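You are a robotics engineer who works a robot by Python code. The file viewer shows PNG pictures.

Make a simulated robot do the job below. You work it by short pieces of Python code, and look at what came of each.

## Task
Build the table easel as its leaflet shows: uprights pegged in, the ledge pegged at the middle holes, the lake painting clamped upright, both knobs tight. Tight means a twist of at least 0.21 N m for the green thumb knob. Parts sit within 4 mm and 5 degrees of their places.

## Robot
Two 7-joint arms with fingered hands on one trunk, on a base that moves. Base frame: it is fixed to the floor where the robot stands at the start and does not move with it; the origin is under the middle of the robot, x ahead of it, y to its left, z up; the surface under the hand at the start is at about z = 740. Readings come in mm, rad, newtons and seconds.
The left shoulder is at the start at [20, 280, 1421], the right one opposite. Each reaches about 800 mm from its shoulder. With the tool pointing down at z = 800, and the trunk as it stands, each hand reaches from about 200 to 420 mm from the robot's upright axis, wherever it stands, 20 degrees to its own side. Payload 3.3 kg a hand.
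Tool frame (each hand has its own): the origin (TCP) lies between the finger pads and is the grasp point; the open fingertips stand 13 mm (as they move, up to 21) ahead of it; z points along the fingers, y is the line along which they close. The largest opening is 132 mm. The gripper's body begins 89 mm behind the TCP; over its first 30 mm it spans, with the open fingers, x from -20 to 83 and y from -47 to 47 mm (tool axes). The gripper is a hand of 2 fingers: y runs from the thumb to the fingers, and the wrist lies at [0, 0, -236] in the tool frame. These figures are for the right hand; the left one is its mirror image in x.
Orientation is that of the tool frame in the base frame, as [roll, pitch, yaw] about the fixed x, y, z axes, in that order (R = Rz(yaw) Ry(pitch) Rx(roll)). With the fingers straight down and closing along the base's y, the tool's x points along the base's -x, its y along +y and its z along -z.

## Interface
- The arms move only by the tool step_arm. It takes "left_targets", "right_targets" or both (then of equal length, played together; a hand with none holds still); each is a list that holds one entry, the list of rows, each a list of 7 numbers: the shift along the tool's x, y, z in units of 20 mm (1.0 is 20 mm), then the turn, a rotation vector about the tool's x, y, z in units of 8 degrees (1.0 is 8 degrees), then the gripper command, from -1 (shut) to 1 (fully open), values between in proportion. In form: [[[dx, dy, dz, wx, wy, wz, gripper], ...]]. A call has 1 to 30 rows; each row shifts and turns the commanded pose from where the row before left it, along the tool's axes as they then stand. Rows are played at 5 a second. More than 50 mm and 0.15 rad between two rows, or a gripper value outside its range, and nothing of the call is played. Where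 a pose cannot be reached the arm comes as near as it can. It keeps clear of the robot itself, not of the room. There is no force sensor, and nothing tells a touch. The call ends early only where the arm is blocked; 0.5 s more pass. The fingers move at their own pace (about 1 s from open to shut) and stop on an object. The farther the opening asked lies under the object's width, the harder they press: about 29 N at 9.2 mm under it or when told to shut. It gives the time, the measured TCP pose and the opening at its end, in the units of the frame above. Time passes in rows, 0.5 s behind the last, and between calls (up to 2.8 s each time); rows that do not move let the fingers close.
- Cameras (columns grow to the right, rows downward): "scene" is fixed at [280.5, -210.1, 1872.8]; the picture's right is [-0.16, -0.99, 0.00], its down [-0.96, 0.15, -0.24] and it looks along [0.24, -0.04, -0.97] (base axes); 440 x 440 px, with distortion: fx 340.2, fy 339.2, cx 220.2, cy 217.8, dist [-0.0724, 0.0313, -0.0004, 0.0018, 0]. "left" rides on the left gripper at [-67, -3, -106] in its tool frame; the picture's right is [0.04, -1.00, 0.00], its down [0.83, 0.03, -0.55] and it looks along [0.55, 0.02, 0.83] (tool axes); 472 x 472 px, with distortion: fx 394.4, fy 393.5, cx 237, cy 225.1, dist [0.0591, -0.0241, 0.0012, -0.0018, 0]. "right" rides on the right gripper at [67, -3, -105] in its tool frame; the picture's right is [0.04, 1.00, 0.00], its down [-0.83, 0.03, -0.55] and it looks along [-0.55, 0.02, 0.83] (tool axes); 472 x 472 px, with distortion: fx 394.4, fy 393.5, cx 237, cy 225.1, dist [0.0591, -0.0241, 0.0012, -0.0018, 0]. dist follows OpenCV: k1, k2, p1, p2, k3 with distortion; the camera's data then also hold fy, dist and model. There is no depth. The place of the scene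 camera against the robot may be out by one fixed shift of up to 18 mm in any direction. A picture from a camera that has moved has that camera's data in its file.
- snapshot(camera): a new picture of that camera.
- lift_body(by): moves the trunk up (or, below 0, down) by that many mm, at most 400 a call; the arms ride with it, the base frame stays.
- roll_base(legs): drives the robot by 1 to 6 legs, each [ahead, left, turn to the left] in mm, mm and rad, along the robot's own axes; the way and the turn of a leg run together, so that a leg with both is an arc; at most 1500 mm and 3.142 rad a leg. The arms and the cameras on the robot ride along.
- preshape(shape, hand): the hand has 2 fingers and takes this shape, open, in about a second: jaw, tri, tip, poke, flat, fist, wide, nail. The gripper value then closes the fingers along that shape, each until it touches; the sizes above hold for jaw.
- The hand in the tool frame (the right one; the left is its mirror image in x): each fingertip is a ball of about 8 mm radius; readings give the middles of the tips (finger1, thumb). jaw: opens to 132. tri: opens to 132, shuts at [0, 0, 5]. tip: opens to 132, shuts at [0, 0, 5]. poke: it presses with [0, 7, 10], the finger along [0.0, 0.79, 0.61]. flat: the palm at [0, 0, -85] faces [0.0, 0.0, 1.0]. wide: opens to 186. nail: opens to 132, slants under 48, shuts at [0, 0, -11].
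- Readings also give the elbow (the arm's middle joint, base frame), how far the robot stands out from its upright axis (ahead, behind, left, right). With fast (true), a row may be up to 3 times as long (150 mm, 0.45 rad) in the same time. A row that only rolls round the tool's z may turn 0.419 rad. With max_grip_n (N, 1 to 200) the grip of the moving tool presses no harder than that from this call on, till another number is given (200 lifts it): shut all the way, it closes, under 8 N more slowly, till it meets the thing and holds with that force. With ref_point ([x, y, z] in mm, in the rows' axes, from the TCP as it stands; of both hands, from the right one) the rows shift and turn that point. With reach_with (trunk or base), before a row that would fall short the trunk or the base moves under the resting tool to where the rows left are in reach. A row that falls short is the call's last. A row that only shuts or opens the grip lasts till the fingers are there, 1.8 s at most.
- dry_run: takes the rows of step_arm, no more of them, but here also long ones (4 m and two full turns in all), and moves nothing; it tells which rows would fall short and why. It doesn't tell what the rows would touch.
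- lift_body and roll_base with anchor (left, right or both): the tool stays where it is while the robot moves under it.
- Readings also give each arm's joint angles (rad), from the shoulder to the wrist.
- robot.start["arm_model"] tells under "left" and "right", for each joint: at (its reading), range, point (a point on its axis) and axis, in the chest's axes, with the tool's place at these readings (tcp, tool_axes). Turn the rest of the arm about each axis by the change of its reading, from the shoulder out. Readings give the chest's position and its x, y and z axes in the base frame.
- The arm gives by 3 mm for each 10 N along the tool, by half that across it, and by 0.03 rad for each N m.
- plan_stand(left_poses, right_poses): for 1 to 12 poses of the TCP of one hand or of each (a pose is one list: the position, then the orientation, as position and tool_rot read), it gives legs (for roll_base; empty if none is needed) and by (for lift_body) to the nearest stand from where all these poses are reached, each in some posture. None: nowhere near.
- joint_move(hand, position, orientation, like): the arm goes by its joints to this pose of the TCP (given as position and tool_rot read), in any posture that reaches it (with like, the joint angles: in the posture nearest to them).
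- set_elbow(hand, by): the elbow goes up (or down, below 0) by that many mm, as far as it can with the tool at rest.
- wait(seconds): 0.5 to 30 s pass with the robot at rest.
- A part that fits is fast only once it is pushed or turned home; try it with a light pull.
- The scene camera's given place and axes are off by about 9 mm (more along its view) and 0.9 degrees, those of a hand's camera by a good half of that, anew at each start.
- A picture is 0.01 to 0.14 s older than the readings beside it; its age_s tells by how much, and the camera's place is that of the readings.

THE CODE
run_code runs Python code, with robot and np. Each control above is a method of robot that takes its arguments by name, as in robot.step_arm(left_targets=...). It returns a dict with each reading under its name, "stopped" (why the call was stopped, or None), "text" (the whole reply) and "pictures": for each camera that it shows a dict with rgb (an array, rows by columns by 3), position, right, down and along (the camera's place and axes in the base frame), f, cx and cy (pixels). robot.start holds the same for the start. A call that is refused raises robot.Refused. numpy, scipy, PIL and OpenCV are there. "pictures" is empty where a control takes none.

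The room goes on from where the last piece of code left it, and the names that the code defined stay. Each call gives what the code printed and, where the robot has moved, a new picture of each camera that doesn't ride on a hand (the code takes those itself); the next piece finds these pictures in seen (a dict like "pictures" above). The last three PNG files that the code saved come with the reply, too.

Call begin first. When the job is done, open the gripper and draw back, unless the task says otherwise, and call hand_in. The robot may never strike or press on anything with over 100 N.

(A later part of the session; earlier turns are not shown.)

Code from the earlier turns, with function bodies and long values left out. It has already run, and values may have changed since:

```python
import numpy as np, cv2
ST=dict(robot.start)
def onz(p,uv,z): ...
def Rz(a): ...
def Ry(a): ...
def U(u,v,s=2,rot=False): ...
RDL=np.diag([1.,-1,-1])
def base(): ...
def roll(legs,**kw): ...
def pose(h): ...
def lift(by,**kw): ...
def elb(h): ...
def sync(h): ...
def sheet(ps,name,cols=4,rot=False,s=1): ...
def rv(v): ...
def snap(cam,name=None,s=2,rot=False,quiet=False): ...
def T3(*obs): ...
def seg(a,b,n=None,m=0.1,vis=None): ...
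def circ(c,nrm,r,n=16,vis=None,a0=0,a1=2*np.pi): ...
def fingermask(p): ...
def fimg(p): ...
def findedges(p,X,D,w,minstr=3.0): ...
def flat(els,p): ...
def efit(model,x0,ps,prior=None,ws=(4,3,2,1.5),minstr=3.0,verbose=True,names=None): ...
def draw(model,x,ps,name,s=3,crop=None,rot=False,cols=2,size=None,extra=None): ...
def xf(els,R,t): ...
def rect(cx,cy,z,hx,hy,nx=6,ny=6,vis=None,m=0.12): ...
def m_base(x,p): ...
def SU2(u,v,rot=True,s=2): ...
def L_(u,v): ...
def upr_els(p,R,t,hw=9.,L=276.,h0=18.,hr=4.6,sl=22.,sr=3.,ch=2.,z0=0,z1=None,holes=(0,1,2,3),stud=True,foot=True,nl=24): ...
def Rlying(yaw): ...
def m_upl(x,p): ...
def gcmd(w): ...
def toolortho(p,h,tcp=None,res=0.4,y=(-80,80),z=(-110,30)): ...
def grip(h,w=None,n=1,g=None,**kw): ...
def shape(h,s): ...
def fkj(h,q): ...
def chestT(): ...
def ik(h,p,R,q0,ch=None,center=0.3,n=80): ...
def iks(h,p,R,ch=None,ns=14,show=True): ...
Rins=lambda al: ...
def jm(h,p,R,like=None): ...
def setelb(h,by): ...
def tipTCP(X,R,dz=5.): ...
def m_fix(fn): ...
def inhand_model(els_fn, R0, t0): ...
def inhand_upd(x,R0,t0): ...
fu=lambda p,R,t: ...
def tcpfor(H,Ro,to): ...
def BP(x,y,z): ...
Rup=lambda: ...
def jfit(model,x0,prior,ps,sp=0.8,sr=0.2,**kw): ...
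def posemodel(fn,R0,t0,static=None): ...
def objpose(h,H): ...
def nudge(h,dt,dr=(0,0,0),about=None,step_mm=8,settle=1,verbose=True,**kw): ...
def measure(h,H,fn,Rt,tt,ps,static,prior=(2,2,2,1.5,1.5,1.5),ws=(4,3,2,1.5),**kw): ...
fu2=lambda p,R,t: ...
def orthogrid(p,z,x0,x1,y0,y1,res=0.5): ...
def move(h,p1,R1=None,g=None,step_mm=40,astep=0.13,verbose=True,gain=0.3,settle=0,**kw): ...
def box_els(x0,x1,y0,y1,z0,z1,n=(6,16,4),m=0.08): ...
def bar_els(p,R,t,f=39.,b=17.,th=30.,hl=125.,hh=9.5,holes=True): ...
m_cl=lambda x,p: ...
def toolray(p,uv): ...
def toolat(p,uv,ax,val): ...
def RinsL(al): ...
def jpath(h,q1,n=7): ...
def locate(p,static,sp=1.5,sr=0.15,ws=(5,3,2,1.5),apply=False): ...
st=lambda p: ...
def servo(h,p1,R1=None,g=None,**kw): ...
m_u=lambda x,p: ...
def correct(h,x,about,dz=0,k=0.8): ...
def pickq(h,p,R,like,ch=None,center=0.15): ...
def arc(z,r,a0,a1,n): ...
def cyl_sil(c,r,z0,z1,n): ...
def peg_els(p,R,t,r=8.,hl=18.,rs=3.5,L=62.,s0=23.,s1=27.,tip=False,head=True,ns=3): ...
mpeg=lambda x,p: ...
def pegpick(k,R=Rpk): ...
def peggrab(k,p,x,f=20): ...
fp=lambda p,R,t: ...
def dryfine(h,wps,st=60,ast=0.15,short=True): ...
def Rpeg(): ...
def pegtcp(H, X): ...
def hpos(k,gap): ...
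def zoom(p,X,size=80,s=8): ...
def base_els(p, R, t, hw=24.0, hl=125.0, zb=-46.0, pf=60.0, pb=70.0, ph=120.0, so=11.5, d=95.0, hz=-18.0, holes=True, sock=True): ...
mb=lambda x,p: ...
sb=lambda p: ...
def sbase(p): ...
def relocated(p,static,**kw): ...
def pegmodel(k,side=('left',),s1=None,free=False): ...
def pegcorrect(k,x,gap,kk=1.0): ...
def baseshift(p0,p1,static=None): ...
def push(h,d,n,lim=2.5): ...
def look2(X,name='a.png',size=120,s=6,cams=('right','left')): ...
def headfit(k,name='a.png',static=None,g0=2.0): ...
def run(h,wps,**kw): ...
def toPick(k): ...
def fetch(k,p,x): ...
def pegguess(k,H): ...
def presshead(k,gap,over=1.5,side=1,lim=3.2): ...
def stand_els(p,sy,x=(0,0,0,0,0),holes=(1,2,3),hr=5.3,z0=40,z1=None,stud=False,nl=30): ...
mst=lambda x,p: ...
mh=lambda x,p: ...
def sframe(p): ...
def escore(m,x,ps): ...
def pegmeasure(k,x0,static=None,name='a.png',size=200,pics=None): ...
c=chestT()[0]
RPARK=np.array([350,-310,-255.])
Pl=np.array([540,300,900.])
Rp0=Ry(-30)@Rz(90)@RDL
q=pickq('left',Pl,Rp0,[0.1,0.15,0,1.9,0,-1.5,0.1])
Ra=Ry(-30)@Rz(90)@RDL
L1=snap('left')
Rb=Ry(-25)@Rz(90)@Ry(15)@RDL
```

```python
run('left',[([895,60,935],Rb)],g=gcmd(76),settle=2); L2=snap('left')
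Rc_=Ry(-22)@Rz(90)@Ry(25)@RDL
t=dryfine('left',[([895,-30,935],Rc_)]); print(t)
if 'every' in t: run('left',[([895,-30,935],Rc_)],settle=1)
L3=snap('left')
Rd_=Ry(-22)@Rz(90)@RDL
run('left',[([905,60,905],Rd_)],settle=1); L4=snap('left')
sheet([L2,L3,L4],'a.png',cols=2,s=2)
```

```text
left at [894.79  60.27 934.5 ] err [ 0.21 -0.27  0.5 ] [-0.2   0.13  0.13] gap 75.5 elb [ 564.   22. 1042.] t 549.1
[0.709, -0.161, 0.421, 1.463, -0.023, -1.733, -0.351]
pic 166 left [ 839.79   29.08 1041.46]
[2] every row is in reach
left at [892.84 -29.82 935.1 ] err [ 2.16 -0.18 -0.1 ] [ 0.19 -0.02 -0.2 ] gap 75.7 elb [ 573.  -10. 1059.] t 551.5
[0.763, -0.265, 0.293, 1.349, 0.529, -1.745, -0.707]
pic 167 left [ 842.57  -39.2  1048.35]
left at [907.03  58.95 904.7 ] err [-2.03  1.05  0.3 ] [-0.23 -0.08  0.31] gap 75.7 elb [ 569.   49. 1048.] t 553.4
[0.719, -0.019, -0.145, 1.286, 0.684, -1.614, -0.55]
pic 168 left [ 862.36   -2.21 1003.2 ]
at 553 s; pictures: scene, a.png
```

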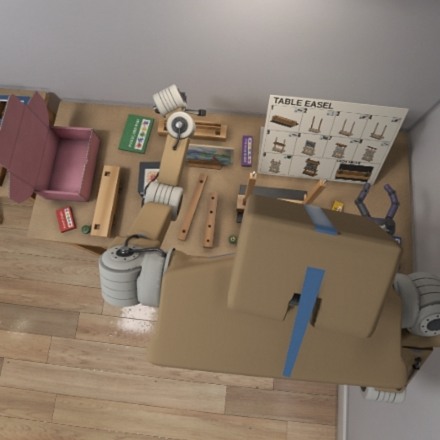

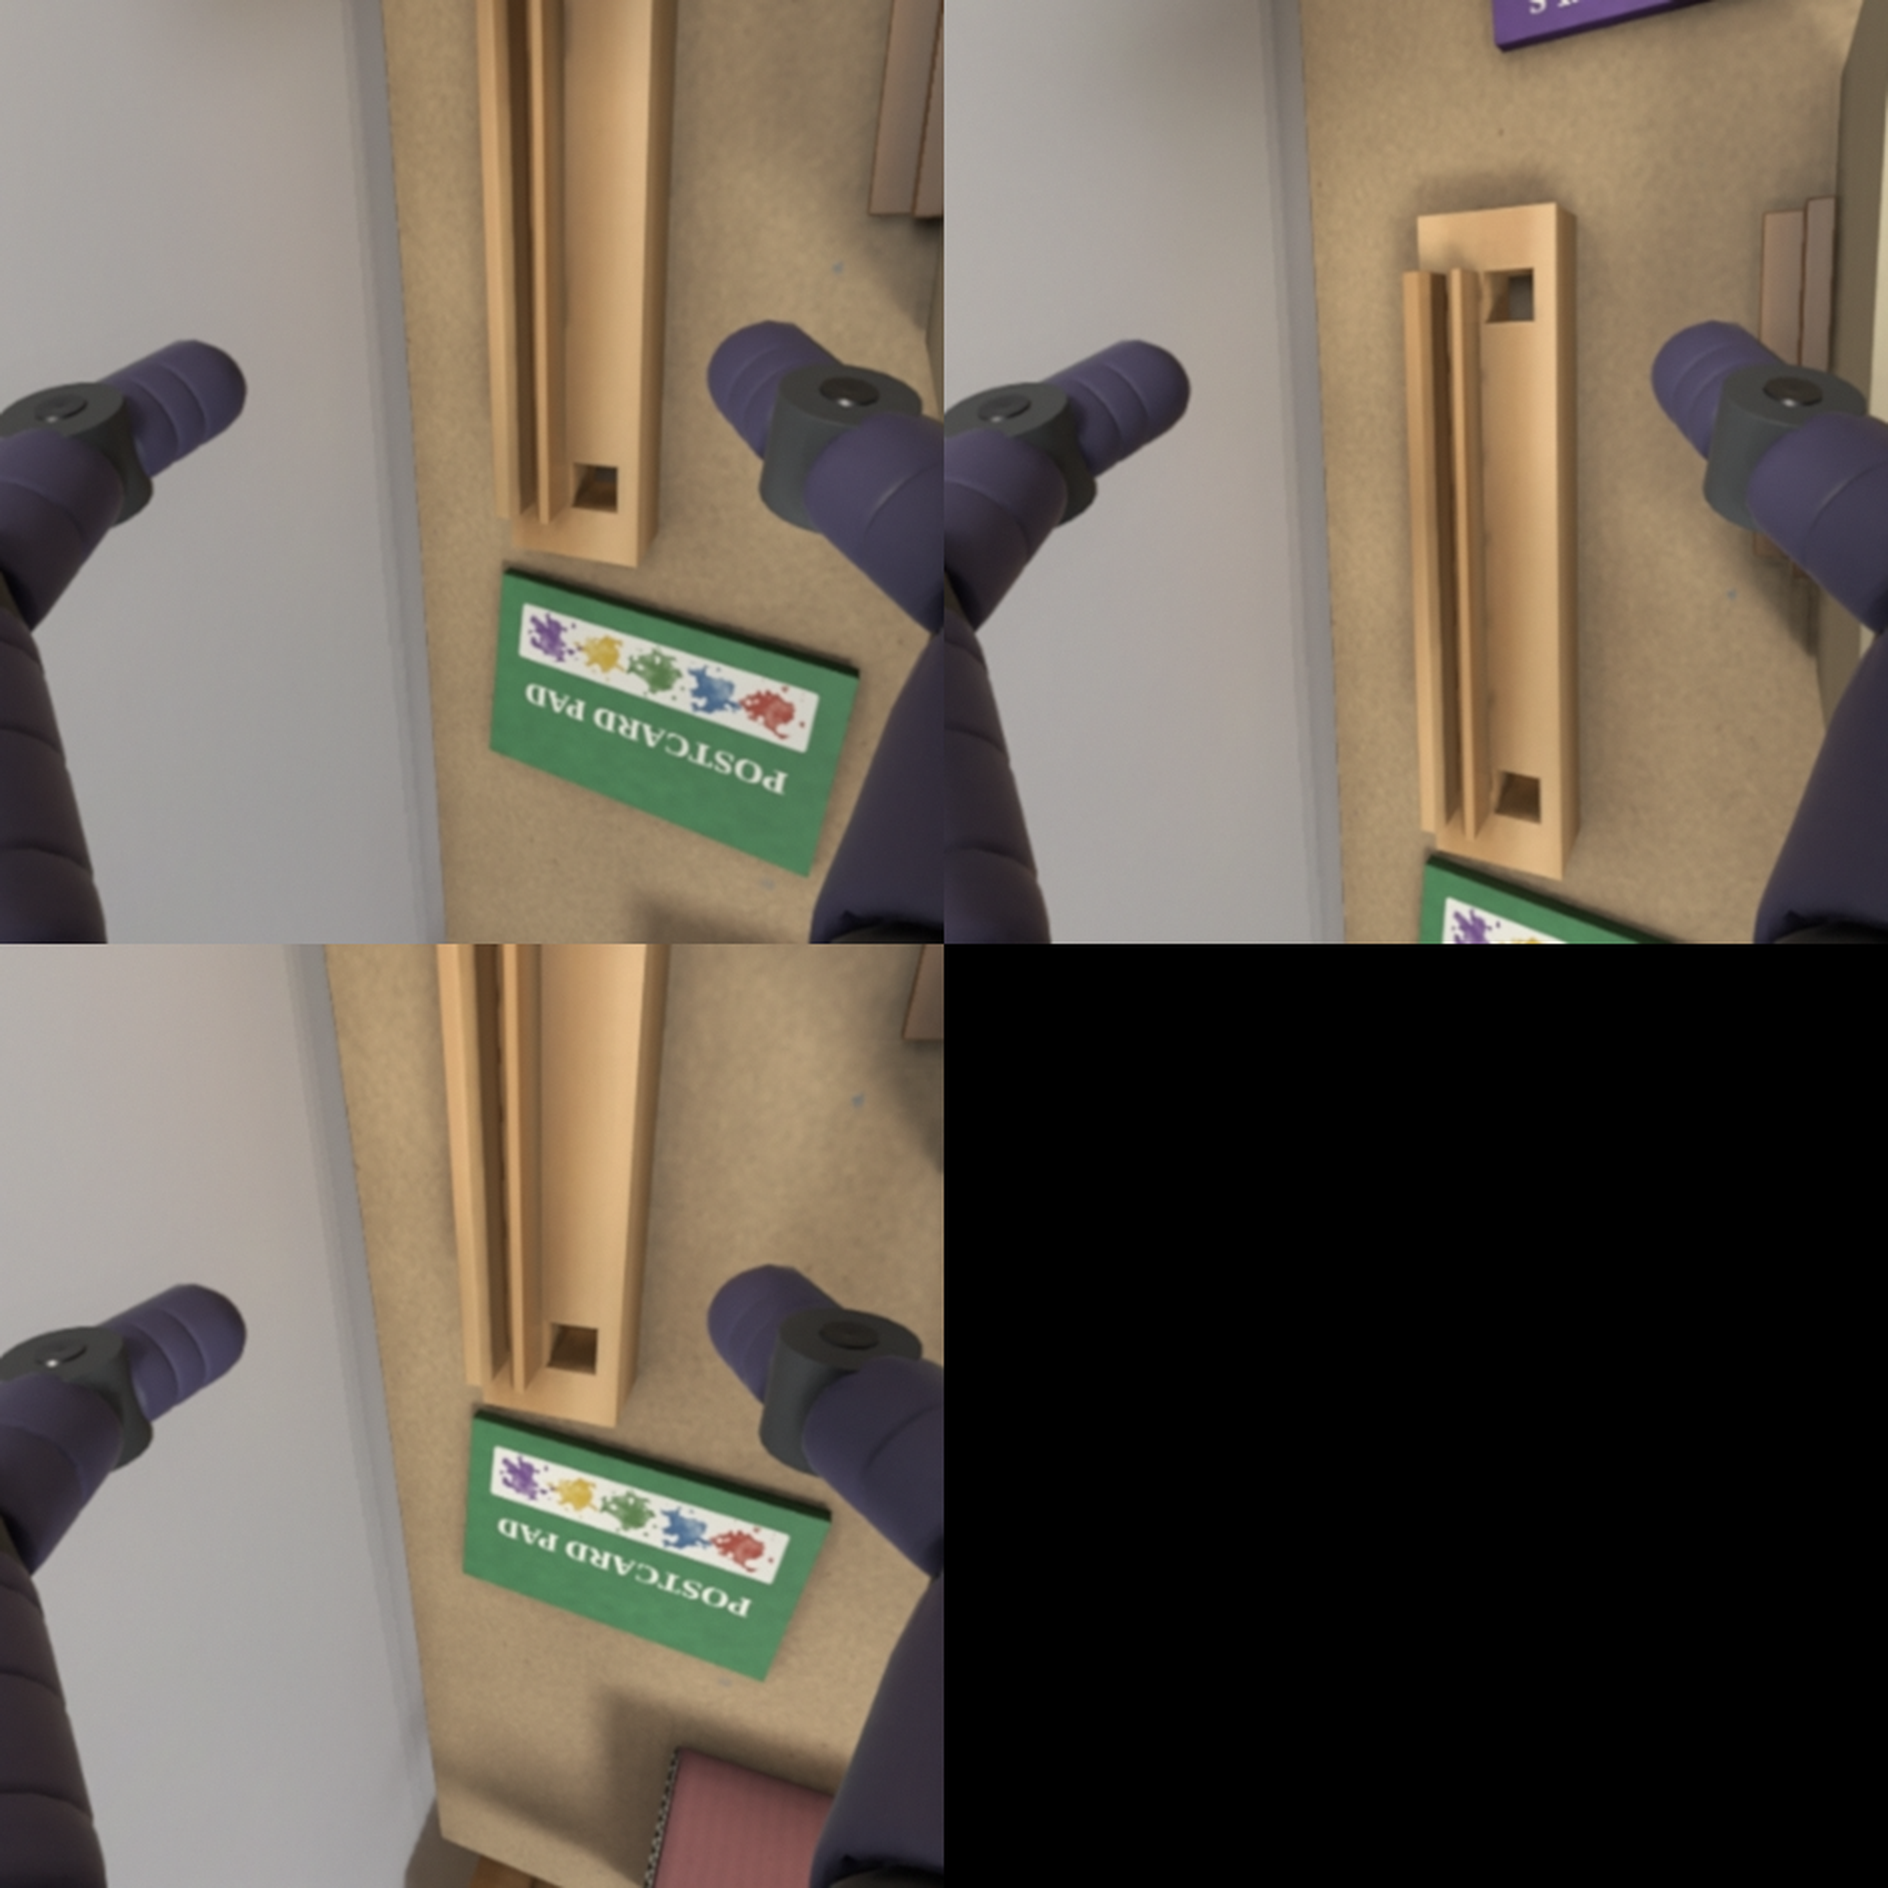

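```python
def V(u,v): return U(u%944,v%944)
print('hole L'); T3((165,V(586,499)),(166,V(595,488)),(167,V(1518,797)),(168,V(573,1349)))
print('hole R'); T3((167,V(1510,295)),(165,V(611,2)))
print('near top L'); T3((165,V(619,560)),(166,V(636,568)),(167,V(1561,879)),(168,V(614,1427)),(66,U(1481-944,45,2,True)))
print('far top L'); T3((165,V(517,526)),(166,V(512,543)),(167,V(1436,848)),(168,V(484,1401)))
print('far rail outer top L'); T3((165,V(499,517)),(166,V(498,517)),(167,V(1422,829)),(168,V(468,1383)))
print('near rail top L'); T3((165,V(543,533)),(166,V(549,524)),(167,V(1474,840)),(168,V(523,1392)))
print('wall edge',onz(L4,V(400,1500),740),onz(L3,V(1325,500),740))
ml=lambda x,p: bar_els(p,Rz(x[3]),np.array(x[:3]),f=x[4],b=x[5],th=x[6],hl=x[7],hh=x[8])
```

```text
hole L
[927.46 138.37 771.38] [0.49, 0.4, 0.95, 1.48]
hole R
[923.04 -52.98 784.15] [0.25, 0.25]
near top L
[910.47 163.66 781.66] [4.94, 2.38, 3.78, 3.2, 12.37]
far top L
[962.57 167.71 771.25] [0.1, 0.12, 1.13, 1.28]
far rail outer top L
[960.03 147.37 790.74] [0.98, 0.89, 1.04, 1.35]
near rail top L
[938.4  146.29 792.01] [1.0, 0.71, 0.96, 1.98]
wall edge [1026.21  260.56  740.  ] [1026.05   33.05  740.  ]
at 553 s; pictures: none, as the robot has not moved
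```

```python
def ledge_els(p,R,t,f=36.,b=16.,th=30.,hl=125.,hh=9.2,rh=20.,rl=105.,r1=29.,r2=16.,r3=12.,holes=True,rails=True):
    c=R.T@(p['position']-t)
    E=[]
    for y,sy in((-hl,-1),(hl,1)):
        E.append(seg([-f,y,0],[b,y,0],7,0.08,[[0,sy,0],[0,0,1]])); E.append(seg([-f,y,-th],[b,y,-th],7,0.08,[[0,sy,0],[0,0,-1]]))
        for x_,sx in((-f,-1),(b,1)): E.append(seg([x_,y,-th],[x_,y,0],4,0.1,[[sx,0,0],[0,sy,0]]))
    E.append(seg([b,-hl,0],[b,hl,0],24,0.03,[[1,0,0],[0,0,1]])); E.append(seg([b,-hl,-th],[b,hl,-th],24,0.03,[[1,0,0],[0,0,-1]])); E.append(seg([-f,-hl,-th],[-f,hl,-th],24,0.03,[[-1,0,0],[0,0,-1]]))
    if holes:
        for s in(-1,1): E+=rect(0,s*95,0,hh,hh,4,4,vis=[0,0,1])
    if rails:
        E.append(seg([-f,-rl,rh],[-f,rl,rh],20,0.03)); E.append(seg([-r1,-rl,rh],[-r1,rl,rh],20,0.03,[0,0,1])); E.append(seg([-r2,-rl,rh],[-r2,rl,rh],20,0.03,[0,0,1])); E.append(seg([-r3,-rl,rh],[-r3,rl,rh],20,0.03,[0,0,1]))
    return xf(E,R,t)
ml=lambda x,p: ledge_els(p,Rz(x[3]),np.array(x[:3]),f=x[4],b=x[5],th=x[6],hl=x[7],hh=x[8],rh=x[9],r1=x[10],r2=x[11],r3=x[12])
ps=[L1,L2,L3,L4]
xl,m,xa=jfit(ml,[927.5,43,771,180,35,16.5,30,125,9.2,20,27,14,10.5],[3,3,2,2,2,2,2,1,1,2,2,2,2],ps,sp=0.5,sr=0.08,ws=(5,4,2,1.5))
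draw(m,xa,ps,'a.png',s=2)
```

```text
x [927.65  41.69 773.7  180.16  31.68  16.87  33.88 125.26   9.06  20.19  25.93  14.13  10.5 ] 
cams [[ 0.16  0.02  0.09 -0.    0.    0.01]
 [-0.28  0.42  0.36  0.04  0.02  0.  ]
 [-0.75 -0.16  0.21 -0.01  0.03  0.07]
 [ 0.88 -0.32 -0.48 -0.06 -0.06 -0.08]]
at 553 s; pictures: a.png
```

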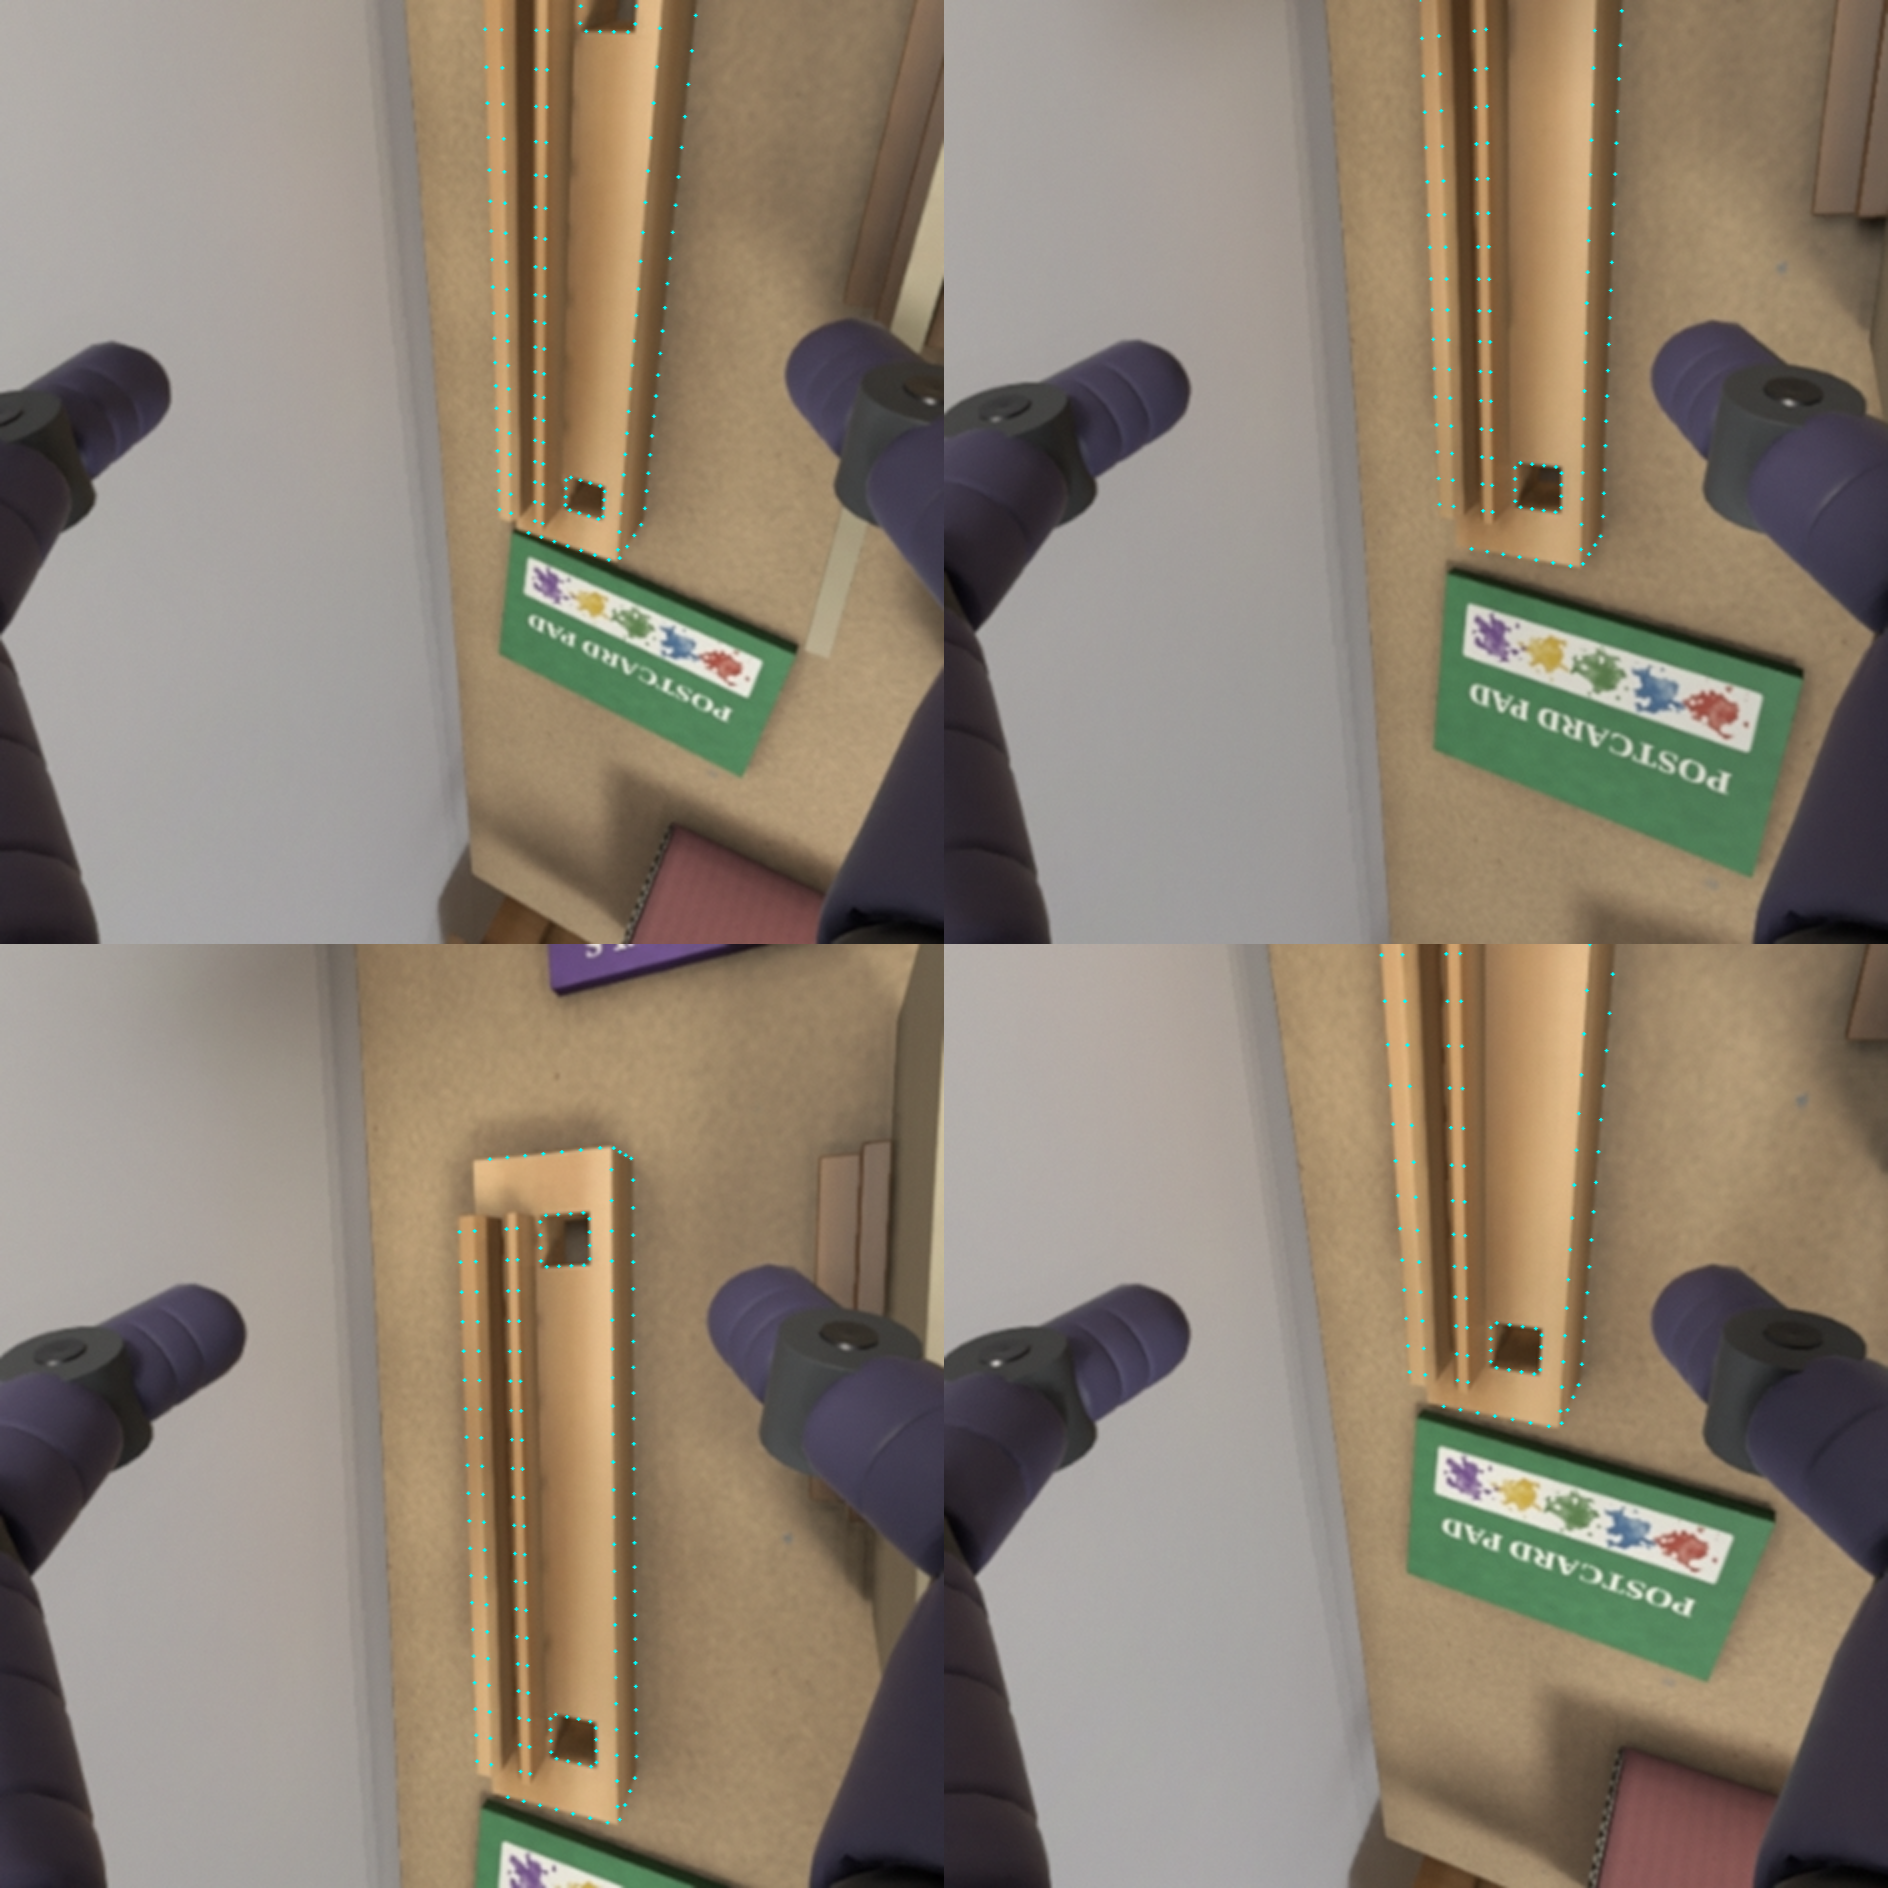

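```python
LED=dict(f=34.,b=17.,th=34.,hl=125.2,hh=9.1,rh=20.,rl=105.,r1=25.9,r2=14.1,r3=10.5,fr=31.7)
def ledge_els(p,R,t,f=34.,b=17.,th=34.,hl=125.2,hh=9.1,rh=20.,rl=105.,r1=25.9,r2=14.1,r3=10.5,fr=31.7,holes=True,rails=True):
    c=R.T@(p['position']-t); E=[]
    for y,sy in((-hl,-1),(hl,1)):
        E.append(seg([-f,y,0],[b,y,0],7,0.08,[[0,sy,0],[0,0,1]])); E.append(seg([-f,y,-th],[b,y,-th],7,0.08,[[0,sy,0],[0,0,-1]]))
        for x_,sx in((-f,-1),(b,1)): E.append(seg([x_,y,-th],[x_,y,0],4,0.1,[[sx,0,0],[0,sy,0]]))
    if c[0]>-25: E.append(seg([b,-hl,0],[b,hl,0],24,0.03,[[1,0,0],[0,0,1]]))
    E.append(seg([b,-hl,-th],[b,hl,-th],24,0.03,[[1,0,0],[0,0,-1]])); E.append(seg([-f,-hl,-th],[-f,hl,-th],24,0.03,[[-1,0,0],[0,0,-1]]))
    if c[0]<-fr: E.append(seg([-f,-hl,0],[-f,hl,0],24,0.03))
    if holes and c[0]>-25:
        for s in(-1,1): E+=rect(0,s*95.1,0,hh,hh,4,4,vis=[0,0,1])
    if rails:
        E.append(seg([-fr,-rl,rh],[-fr,rl,rh],20,0.03)); E.append(seg([-r3,-rl,rh],[-r3,rl,rh],20,0.03,[[0,0,1],[1,0,0]]))
    return xf(E,R,t)
fl=lambda p,R,t: ledge_els(p,R,t,**LED)
RL0,tL0=Rz(xl[3]),np.array([xl[0],xl[1],774.0])
GL=np.array([936.0,41.7,760.5]); Rp=Rz(0.16)@Ry(-12)@Rz(90)@RDL
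run('left',[([900,42,870],Ry(-22)@Rz(90)@RDL)])
lift(-105,anchor='left'); sync('left'); sync('right'); print(ST['left_joint angles'],elb('left'))
print(dryfine('left',[(tipTCP(GL+[0,0,60],Rp),Rp),(tipTCP(GL,Rp),Rp)],st=20))
```

```text
left at [901.07  42.38 870.8 ] err [-1.07 -0.38 -0.8 ] [-0.34 -0.08  0.26] gap 75.7 elb [ 560.   35. 1040.] t 554.1
[0.668, -0.077, -0.119, 1.239, 0.667, -1.501, -0.539]
chest [ 348.89 -221.63 1148.1 ] L [900.97  42.77 871.3 ] R [ 688.08 -533.02  888.9 ]
[0.838, 0.079, -0.342, 1.429, 0.742, -1.873, -0.442] [591.88  71.88 964.2 ]
[3, 6] every row is in reach
at 556 s; pictures: scene
```

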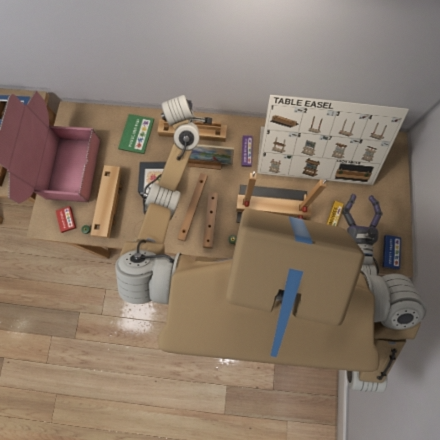

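```python
move('left',tipTCP(GL+[0,0,65],Rp),Rp,step_mm=20,gain=0.4)
move('left',tipTCP(GL+[0,0,35],Rp),Rp,step_mm=15,gain=0.4,settle=1)
pa=snap('left'); m=posemodel(fl,RL0,tL0); x=efit(m,np.zeros(6),[pa],prior=[3,1,1,.1,.1,.5],ws=(6,4,2,1.5)); draw(m,x,[pa],'a.png',s=2,cols=1); print(ST['left_joint angles'],elb('left'))
```

```text
left at [936.15  41.93 830.8 ] err [-1.19 -0.23 -0.41] [ 0.46  0.24 -0.27] gap 75.7 elb [ 626.   36. 1013.] t 558.1
left at [934.99  41.62 799.3 ] err [-0.03  0.08  1.09] [ 0.17 -0.05 -0.16] gap 75.7 elb [ 623.   34. 1009.] t 559.3
pic 169 left [908.75 -19.22 904.41]
fit n 67 med px 0.11 
 x [ 0.86 -0.01  0.07 -0.02  0.06 -0.08] 
 sd [0.04 0.23 0.14 0.07 0.09 0.03]
[1.025, -0.086, -0.072, 0.782, 0.56, -1.555, -0.447] [ 623.41   33.56 1008.7 ]
at 559 s; pictures: scene, a.png
```

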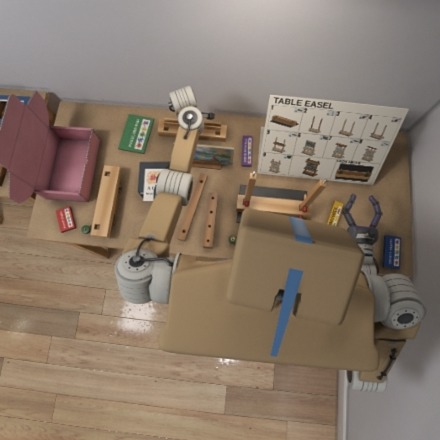

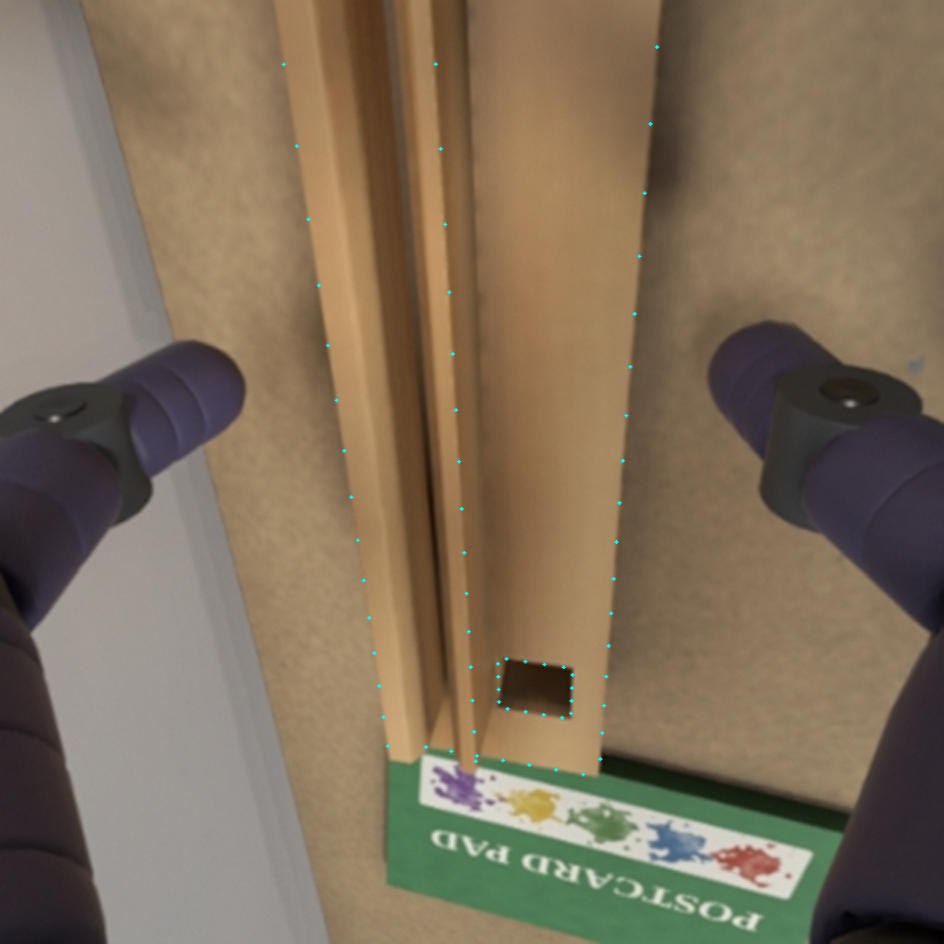

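```python
GL2=GL+[0.6,0,0.7]
move('left',tipTCP(GL2+[0,0,12],Rp),Rp,step_mm=12,gain=0.2); move('left',tipTCP(GL2,Rp),Rp,step_mm=6,gain=0.2,settle=1)
t,R=pose('left'); HL=(R.T@RL0,R.T@(tL0+[0.6,0,0]-t))
grip('left',g=-1,n=2,max_grip_n=200); p1=snap('left')
nudge('left',[0,0,15],step_mm=4,settle=3); p2=snap('left')
m=inhand_model(fl,*HL); x=efit(m,np.zeros(6),[p2],prior=[2,2,2,3,3,3],ws=(8,5,3,1.5)); draw(m,x,[p1,p2],'a.png',s=2,cols=2); print(ST['left_fingertips'])
```

```text
left at [934.59  42.34 778.8 ] err [ 0.97 -0.64 -0.71] [ 0.17 -0.16 -0.21] gap 75.7 elb [ 620.   32. 1010.] t 560.2
left at [936.94  42.45 764.8 ] err [-1.38 -0.75  1.29] [ 0.17 -0.16 -0.16] gap 75.7 elb [ 621.   29. 1009.] t 561.1
left gap 46.6 [[0.1, 31.2, 5.7], [0.0, -30.1, 4.4]] pos [936.23  41.22 765.6 ]
pic 170 left [910.26 -19.64 870.77]
left at [935.8  40.9 779.9] err [0.04 0.94 0.93] [ 0.14 -0.13 -0.18] gap 46.6 elb [ 621.   30. 1010.] t 565.0
pic 171 left [909.83 -19.96 885.07]
fit n 65 med px 0.15 
 x [ 0.37  1.26 -0.78 -1.33  0.02  0.01] 
 sd [0.22 0.05 0.09 0.13 0.08 0.02]
[[0.1, 31.2, 5.7], [0.0, -30.1, 4.4]]
at 565 s; pictures: scene, a.png
```

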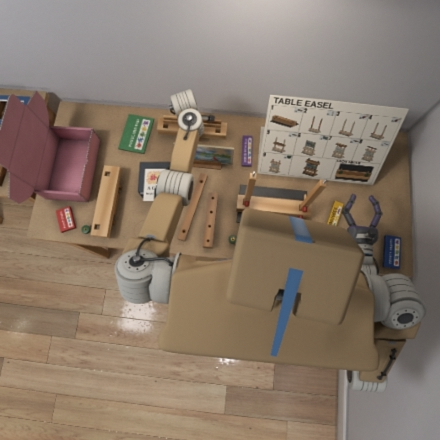

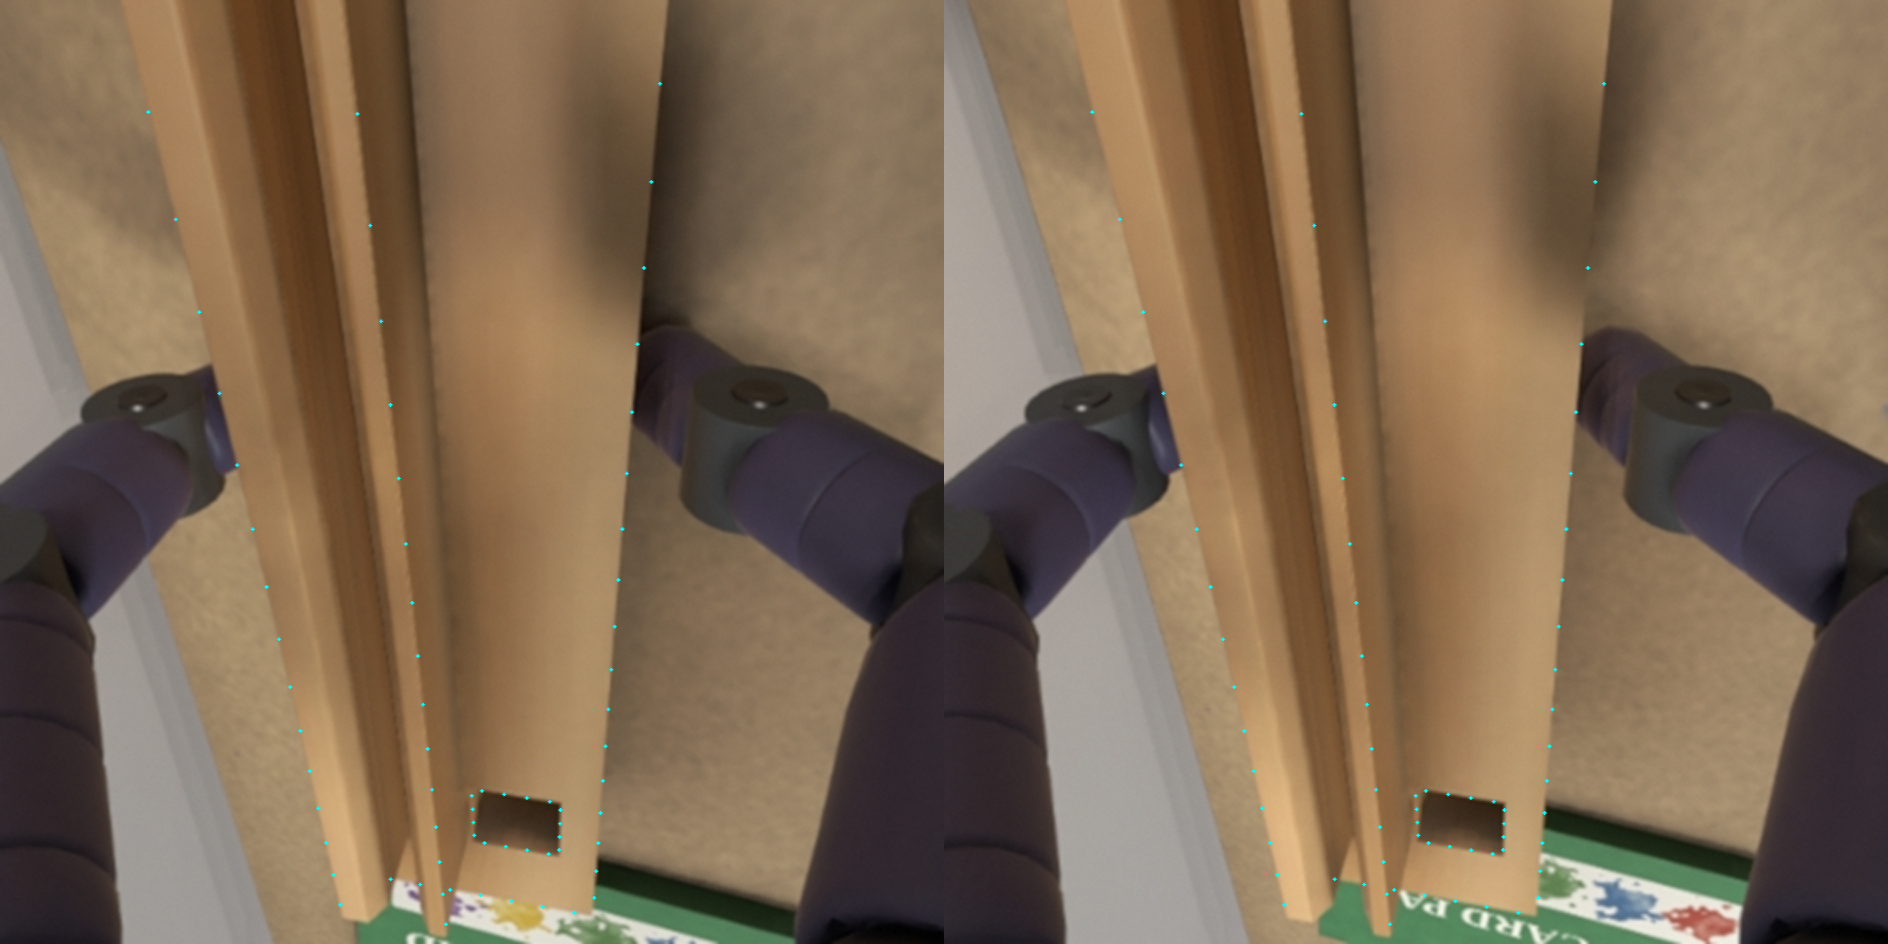

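```python
HL=inhand_upd(x,*HL)
def check(h,H,fn,prior=(1,1,1,2,2,2),ws=(6,4,2,1.5),name='a.png'):
    p=snap(h,quiet=True); m=inhand_model(fn,*H); x=efit(m,np.zeros(6),[p],prior=prior,ws=ws); draw(m,x,[p],name,s=2,cols=1); return inhand_upd(x,*H)
lift(180); sync('left'); sync('right')
HL=check('left',HL,fl); print(objpose('left',HL)[1])
```

```text
chest [ 342.57 -222.78 1323.  ] L [934.77  41.25 959.6 ] R [ 690.2  -533.59 1067.1 ]
fit n 66 med px 0.13 
 x [-0.02  0.05  0.02 -0.38  0.04  0.02] 
 sd [0.21 0.05 0.09 0.12 0.07 0.02]
[926.81  40.84 969.52]
at 568 s; pictures: scene, a.png
```

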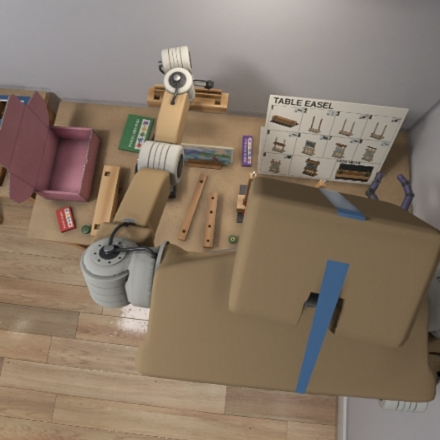

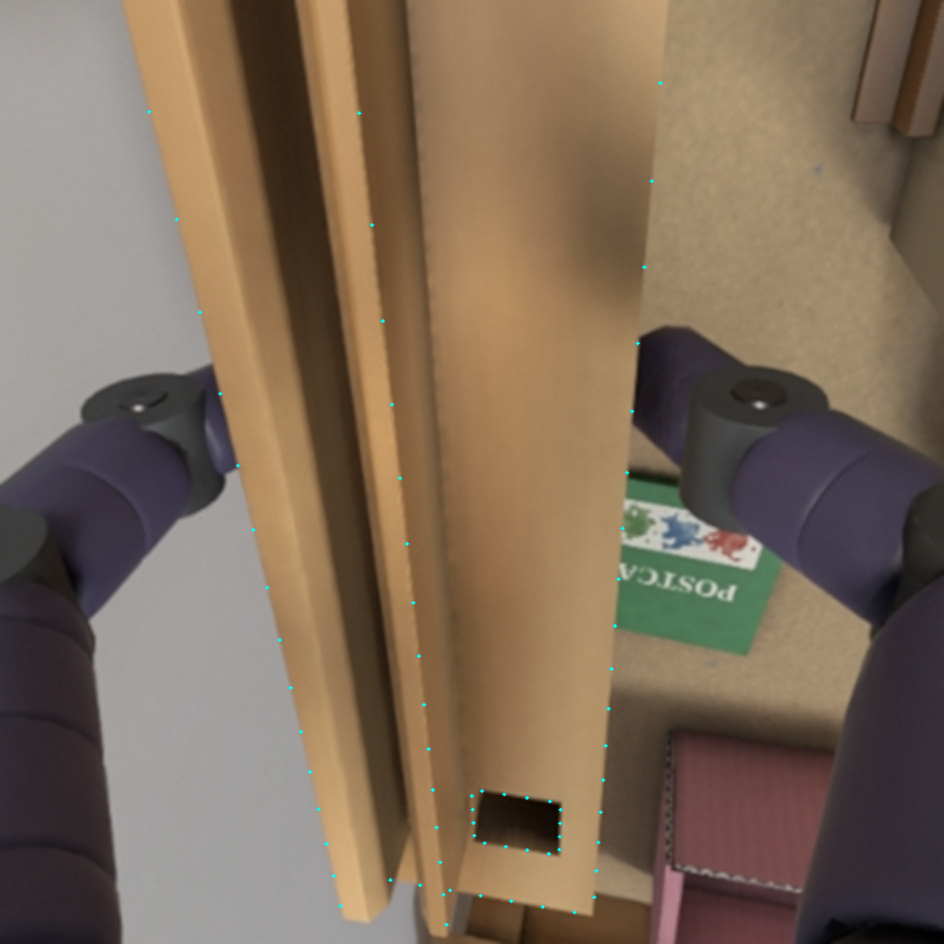

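```python
roll([[-175,0,0]]); sync('left'); sync('right')
def objmove(h,H,Ro,to,**kw): 
    p,R=tcpfor(H,Ro,to); return move(h,p,R,**kw)
w=[tcpfor(HL,RL0,[600,40,930]),tcpfor(HL,RL0,[540,30,880]),tcpfor(HL,RL0,[522,0,860])]
print(dryfine('left',w)); run('left',w,step_mm=25)
HL=check('left',HL,fl); print(objpose('left',HL)[1],pose('right')[0],ST['stands out'])
```

```text
base T (array([ 160.8 , -224.16]), np.float64(0.3041677831901737)) stands out [656.0, 304.0, 335.0, 375.0]
[3, 5, 6] every row is in reach
left at [530.98   0.14 848.1 ] err [-1.32  0.25  1.74] [-0.24  0.1   0.02] gap 46.5 elb [ 237.   72. 1036.] t 574.2
[0.106, 0.093, -0.407, 1.784, 0.503, -1.688, -0.086]
fit n 64 med px 0.18 
 x [ 0.01 -0.16  0.13 -0.28  0.05 -0.04] 
 sd [0.23 0.05 0.09 0.13 0.08 0.02]
[523.09  -0.3  858.04] [ 515.04 -533.02 1068.6 ] [426.0, 304.0, 353.0, 375.0]
at 574 s; pictures: scene, a.png
```

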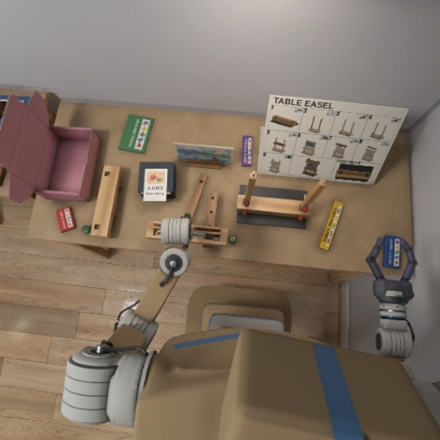

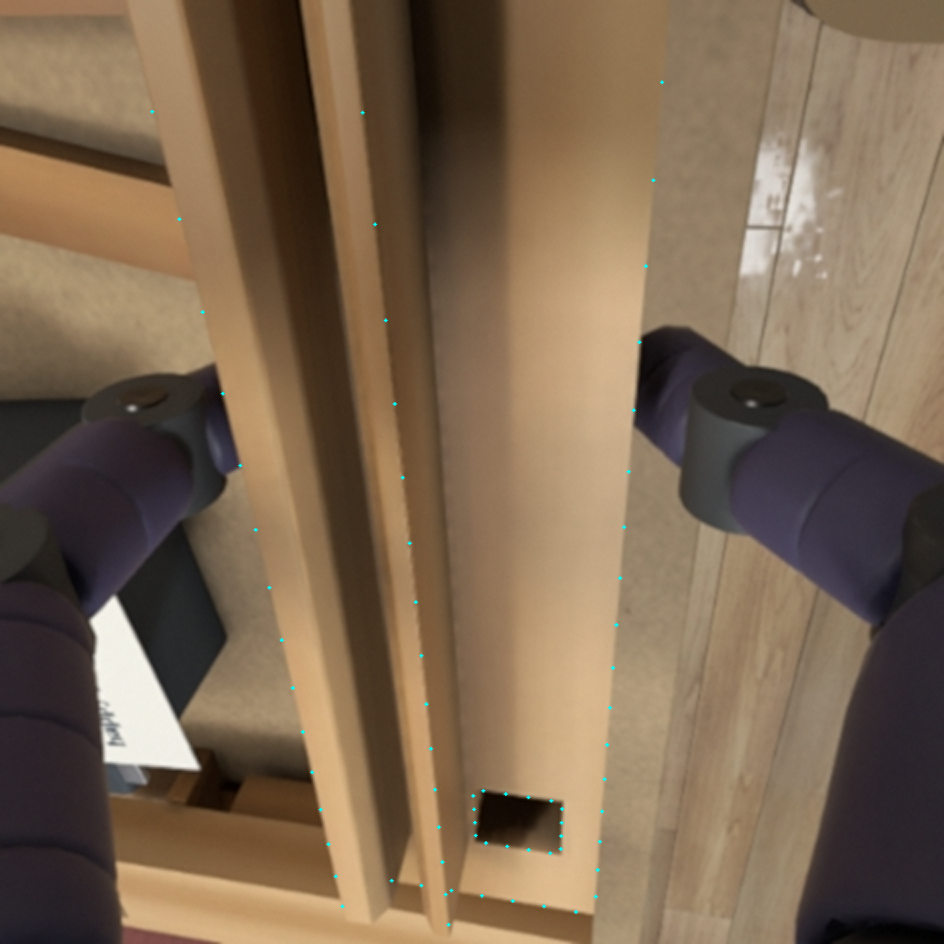

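```python
roll([[-15,-120,0]]); sync('left'); sync('right')
tD=np.array([522,-297,774.3]); RDn=Rz(180)
w=[tcpfor(HL,RDn,tD+[0,100,80]),tcpfor(HL,RDn,tD+[0,0,50]),tcpfor(HL,RDn,tD)]
print(dryfine('left',w,st=30)); iks('left',*w[2]); print(elb('left'),ST['left_joint angles'])
```

```text
base T (array([ 149.64, -340.47]), np.float64(0.3614635627032552)) stands out [426.0, 310.0, 352.0, 376.0]
[3, 7, 9] every row is in reach
  q [ 0.8  -0.11 -1.32  0.79 -0.93 -0.82  2.04] margin 0.30 elbow [ 377. -117. 1129.]
  q [ 0.5  -0.11 -0.82  0.96 -0.5  -1.22  1.28] margin 0.29 elbow [ 319. -111. 1079.]
  q [ 0.36 -0.19 -0.7   1.02  0.06 -1.28  0.66] margin 0.21 elbow [ 285. -133. 1066.]
[ 222.68  -46.56 1035.5 ] [0.103, 0.091, -0.401, 1.785, 0.503, -1.686, -0.089]
at 576 s; pictures: scene
```

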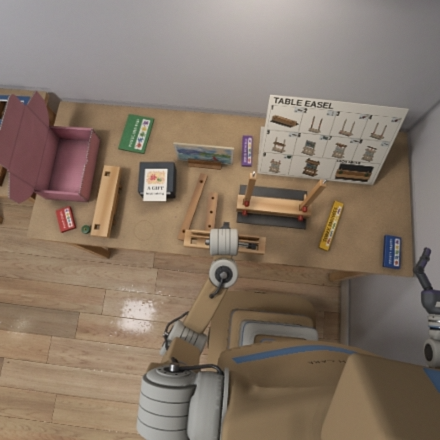

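```python
print(pose('left'), pose('right'), base(), chestT())
print(HL)
```

```text
<lambda> (p, R, t)
(array([ 513.98, -118.33,  848.2 ]), array([[-0.  ,  0.98,  0.18],
       [ 1.  ,  0.  , -0.  ],
       [-0.  ,  0.18, -0.98]])) (array([ 500.68, -652.86, 1068.1 ]), array([[ 0.,  0.,  1.],
       [ 0., -1.,  0.],
       [ 1.,  0., -0.]])) (array([ 149.64, -340.47]), np.float64(0.3614635627032552)) (array([ 151.8 , -342.38, 1322.6 ]), array([[ 1.  , -0.01,  0.01],
       [ 0.01,  1.  , -0.  ],
       [-0.01,  0.  ,  1.  ]]))
(array([[ 0.  , -1.  , -0.  ],
       [-0.99, -0.  ,  0.17],
       [-0.17,  0.  , -0.99]]), array([ -0.4 ,  -6.  , -11.19]))
at 576 s; pictures: none, as the robot has not moved
```

```python
import inspect
p=snap('scene','a.png',s=2)
p=snap('left','b.png',s=2)
```

```text
pic 174 scene [ 324.86 -131.48 1872.8 ]
pic 175 left [ 490.78 -179.21  954.  ]
at 576 s; pictures: a.png, b.png
```

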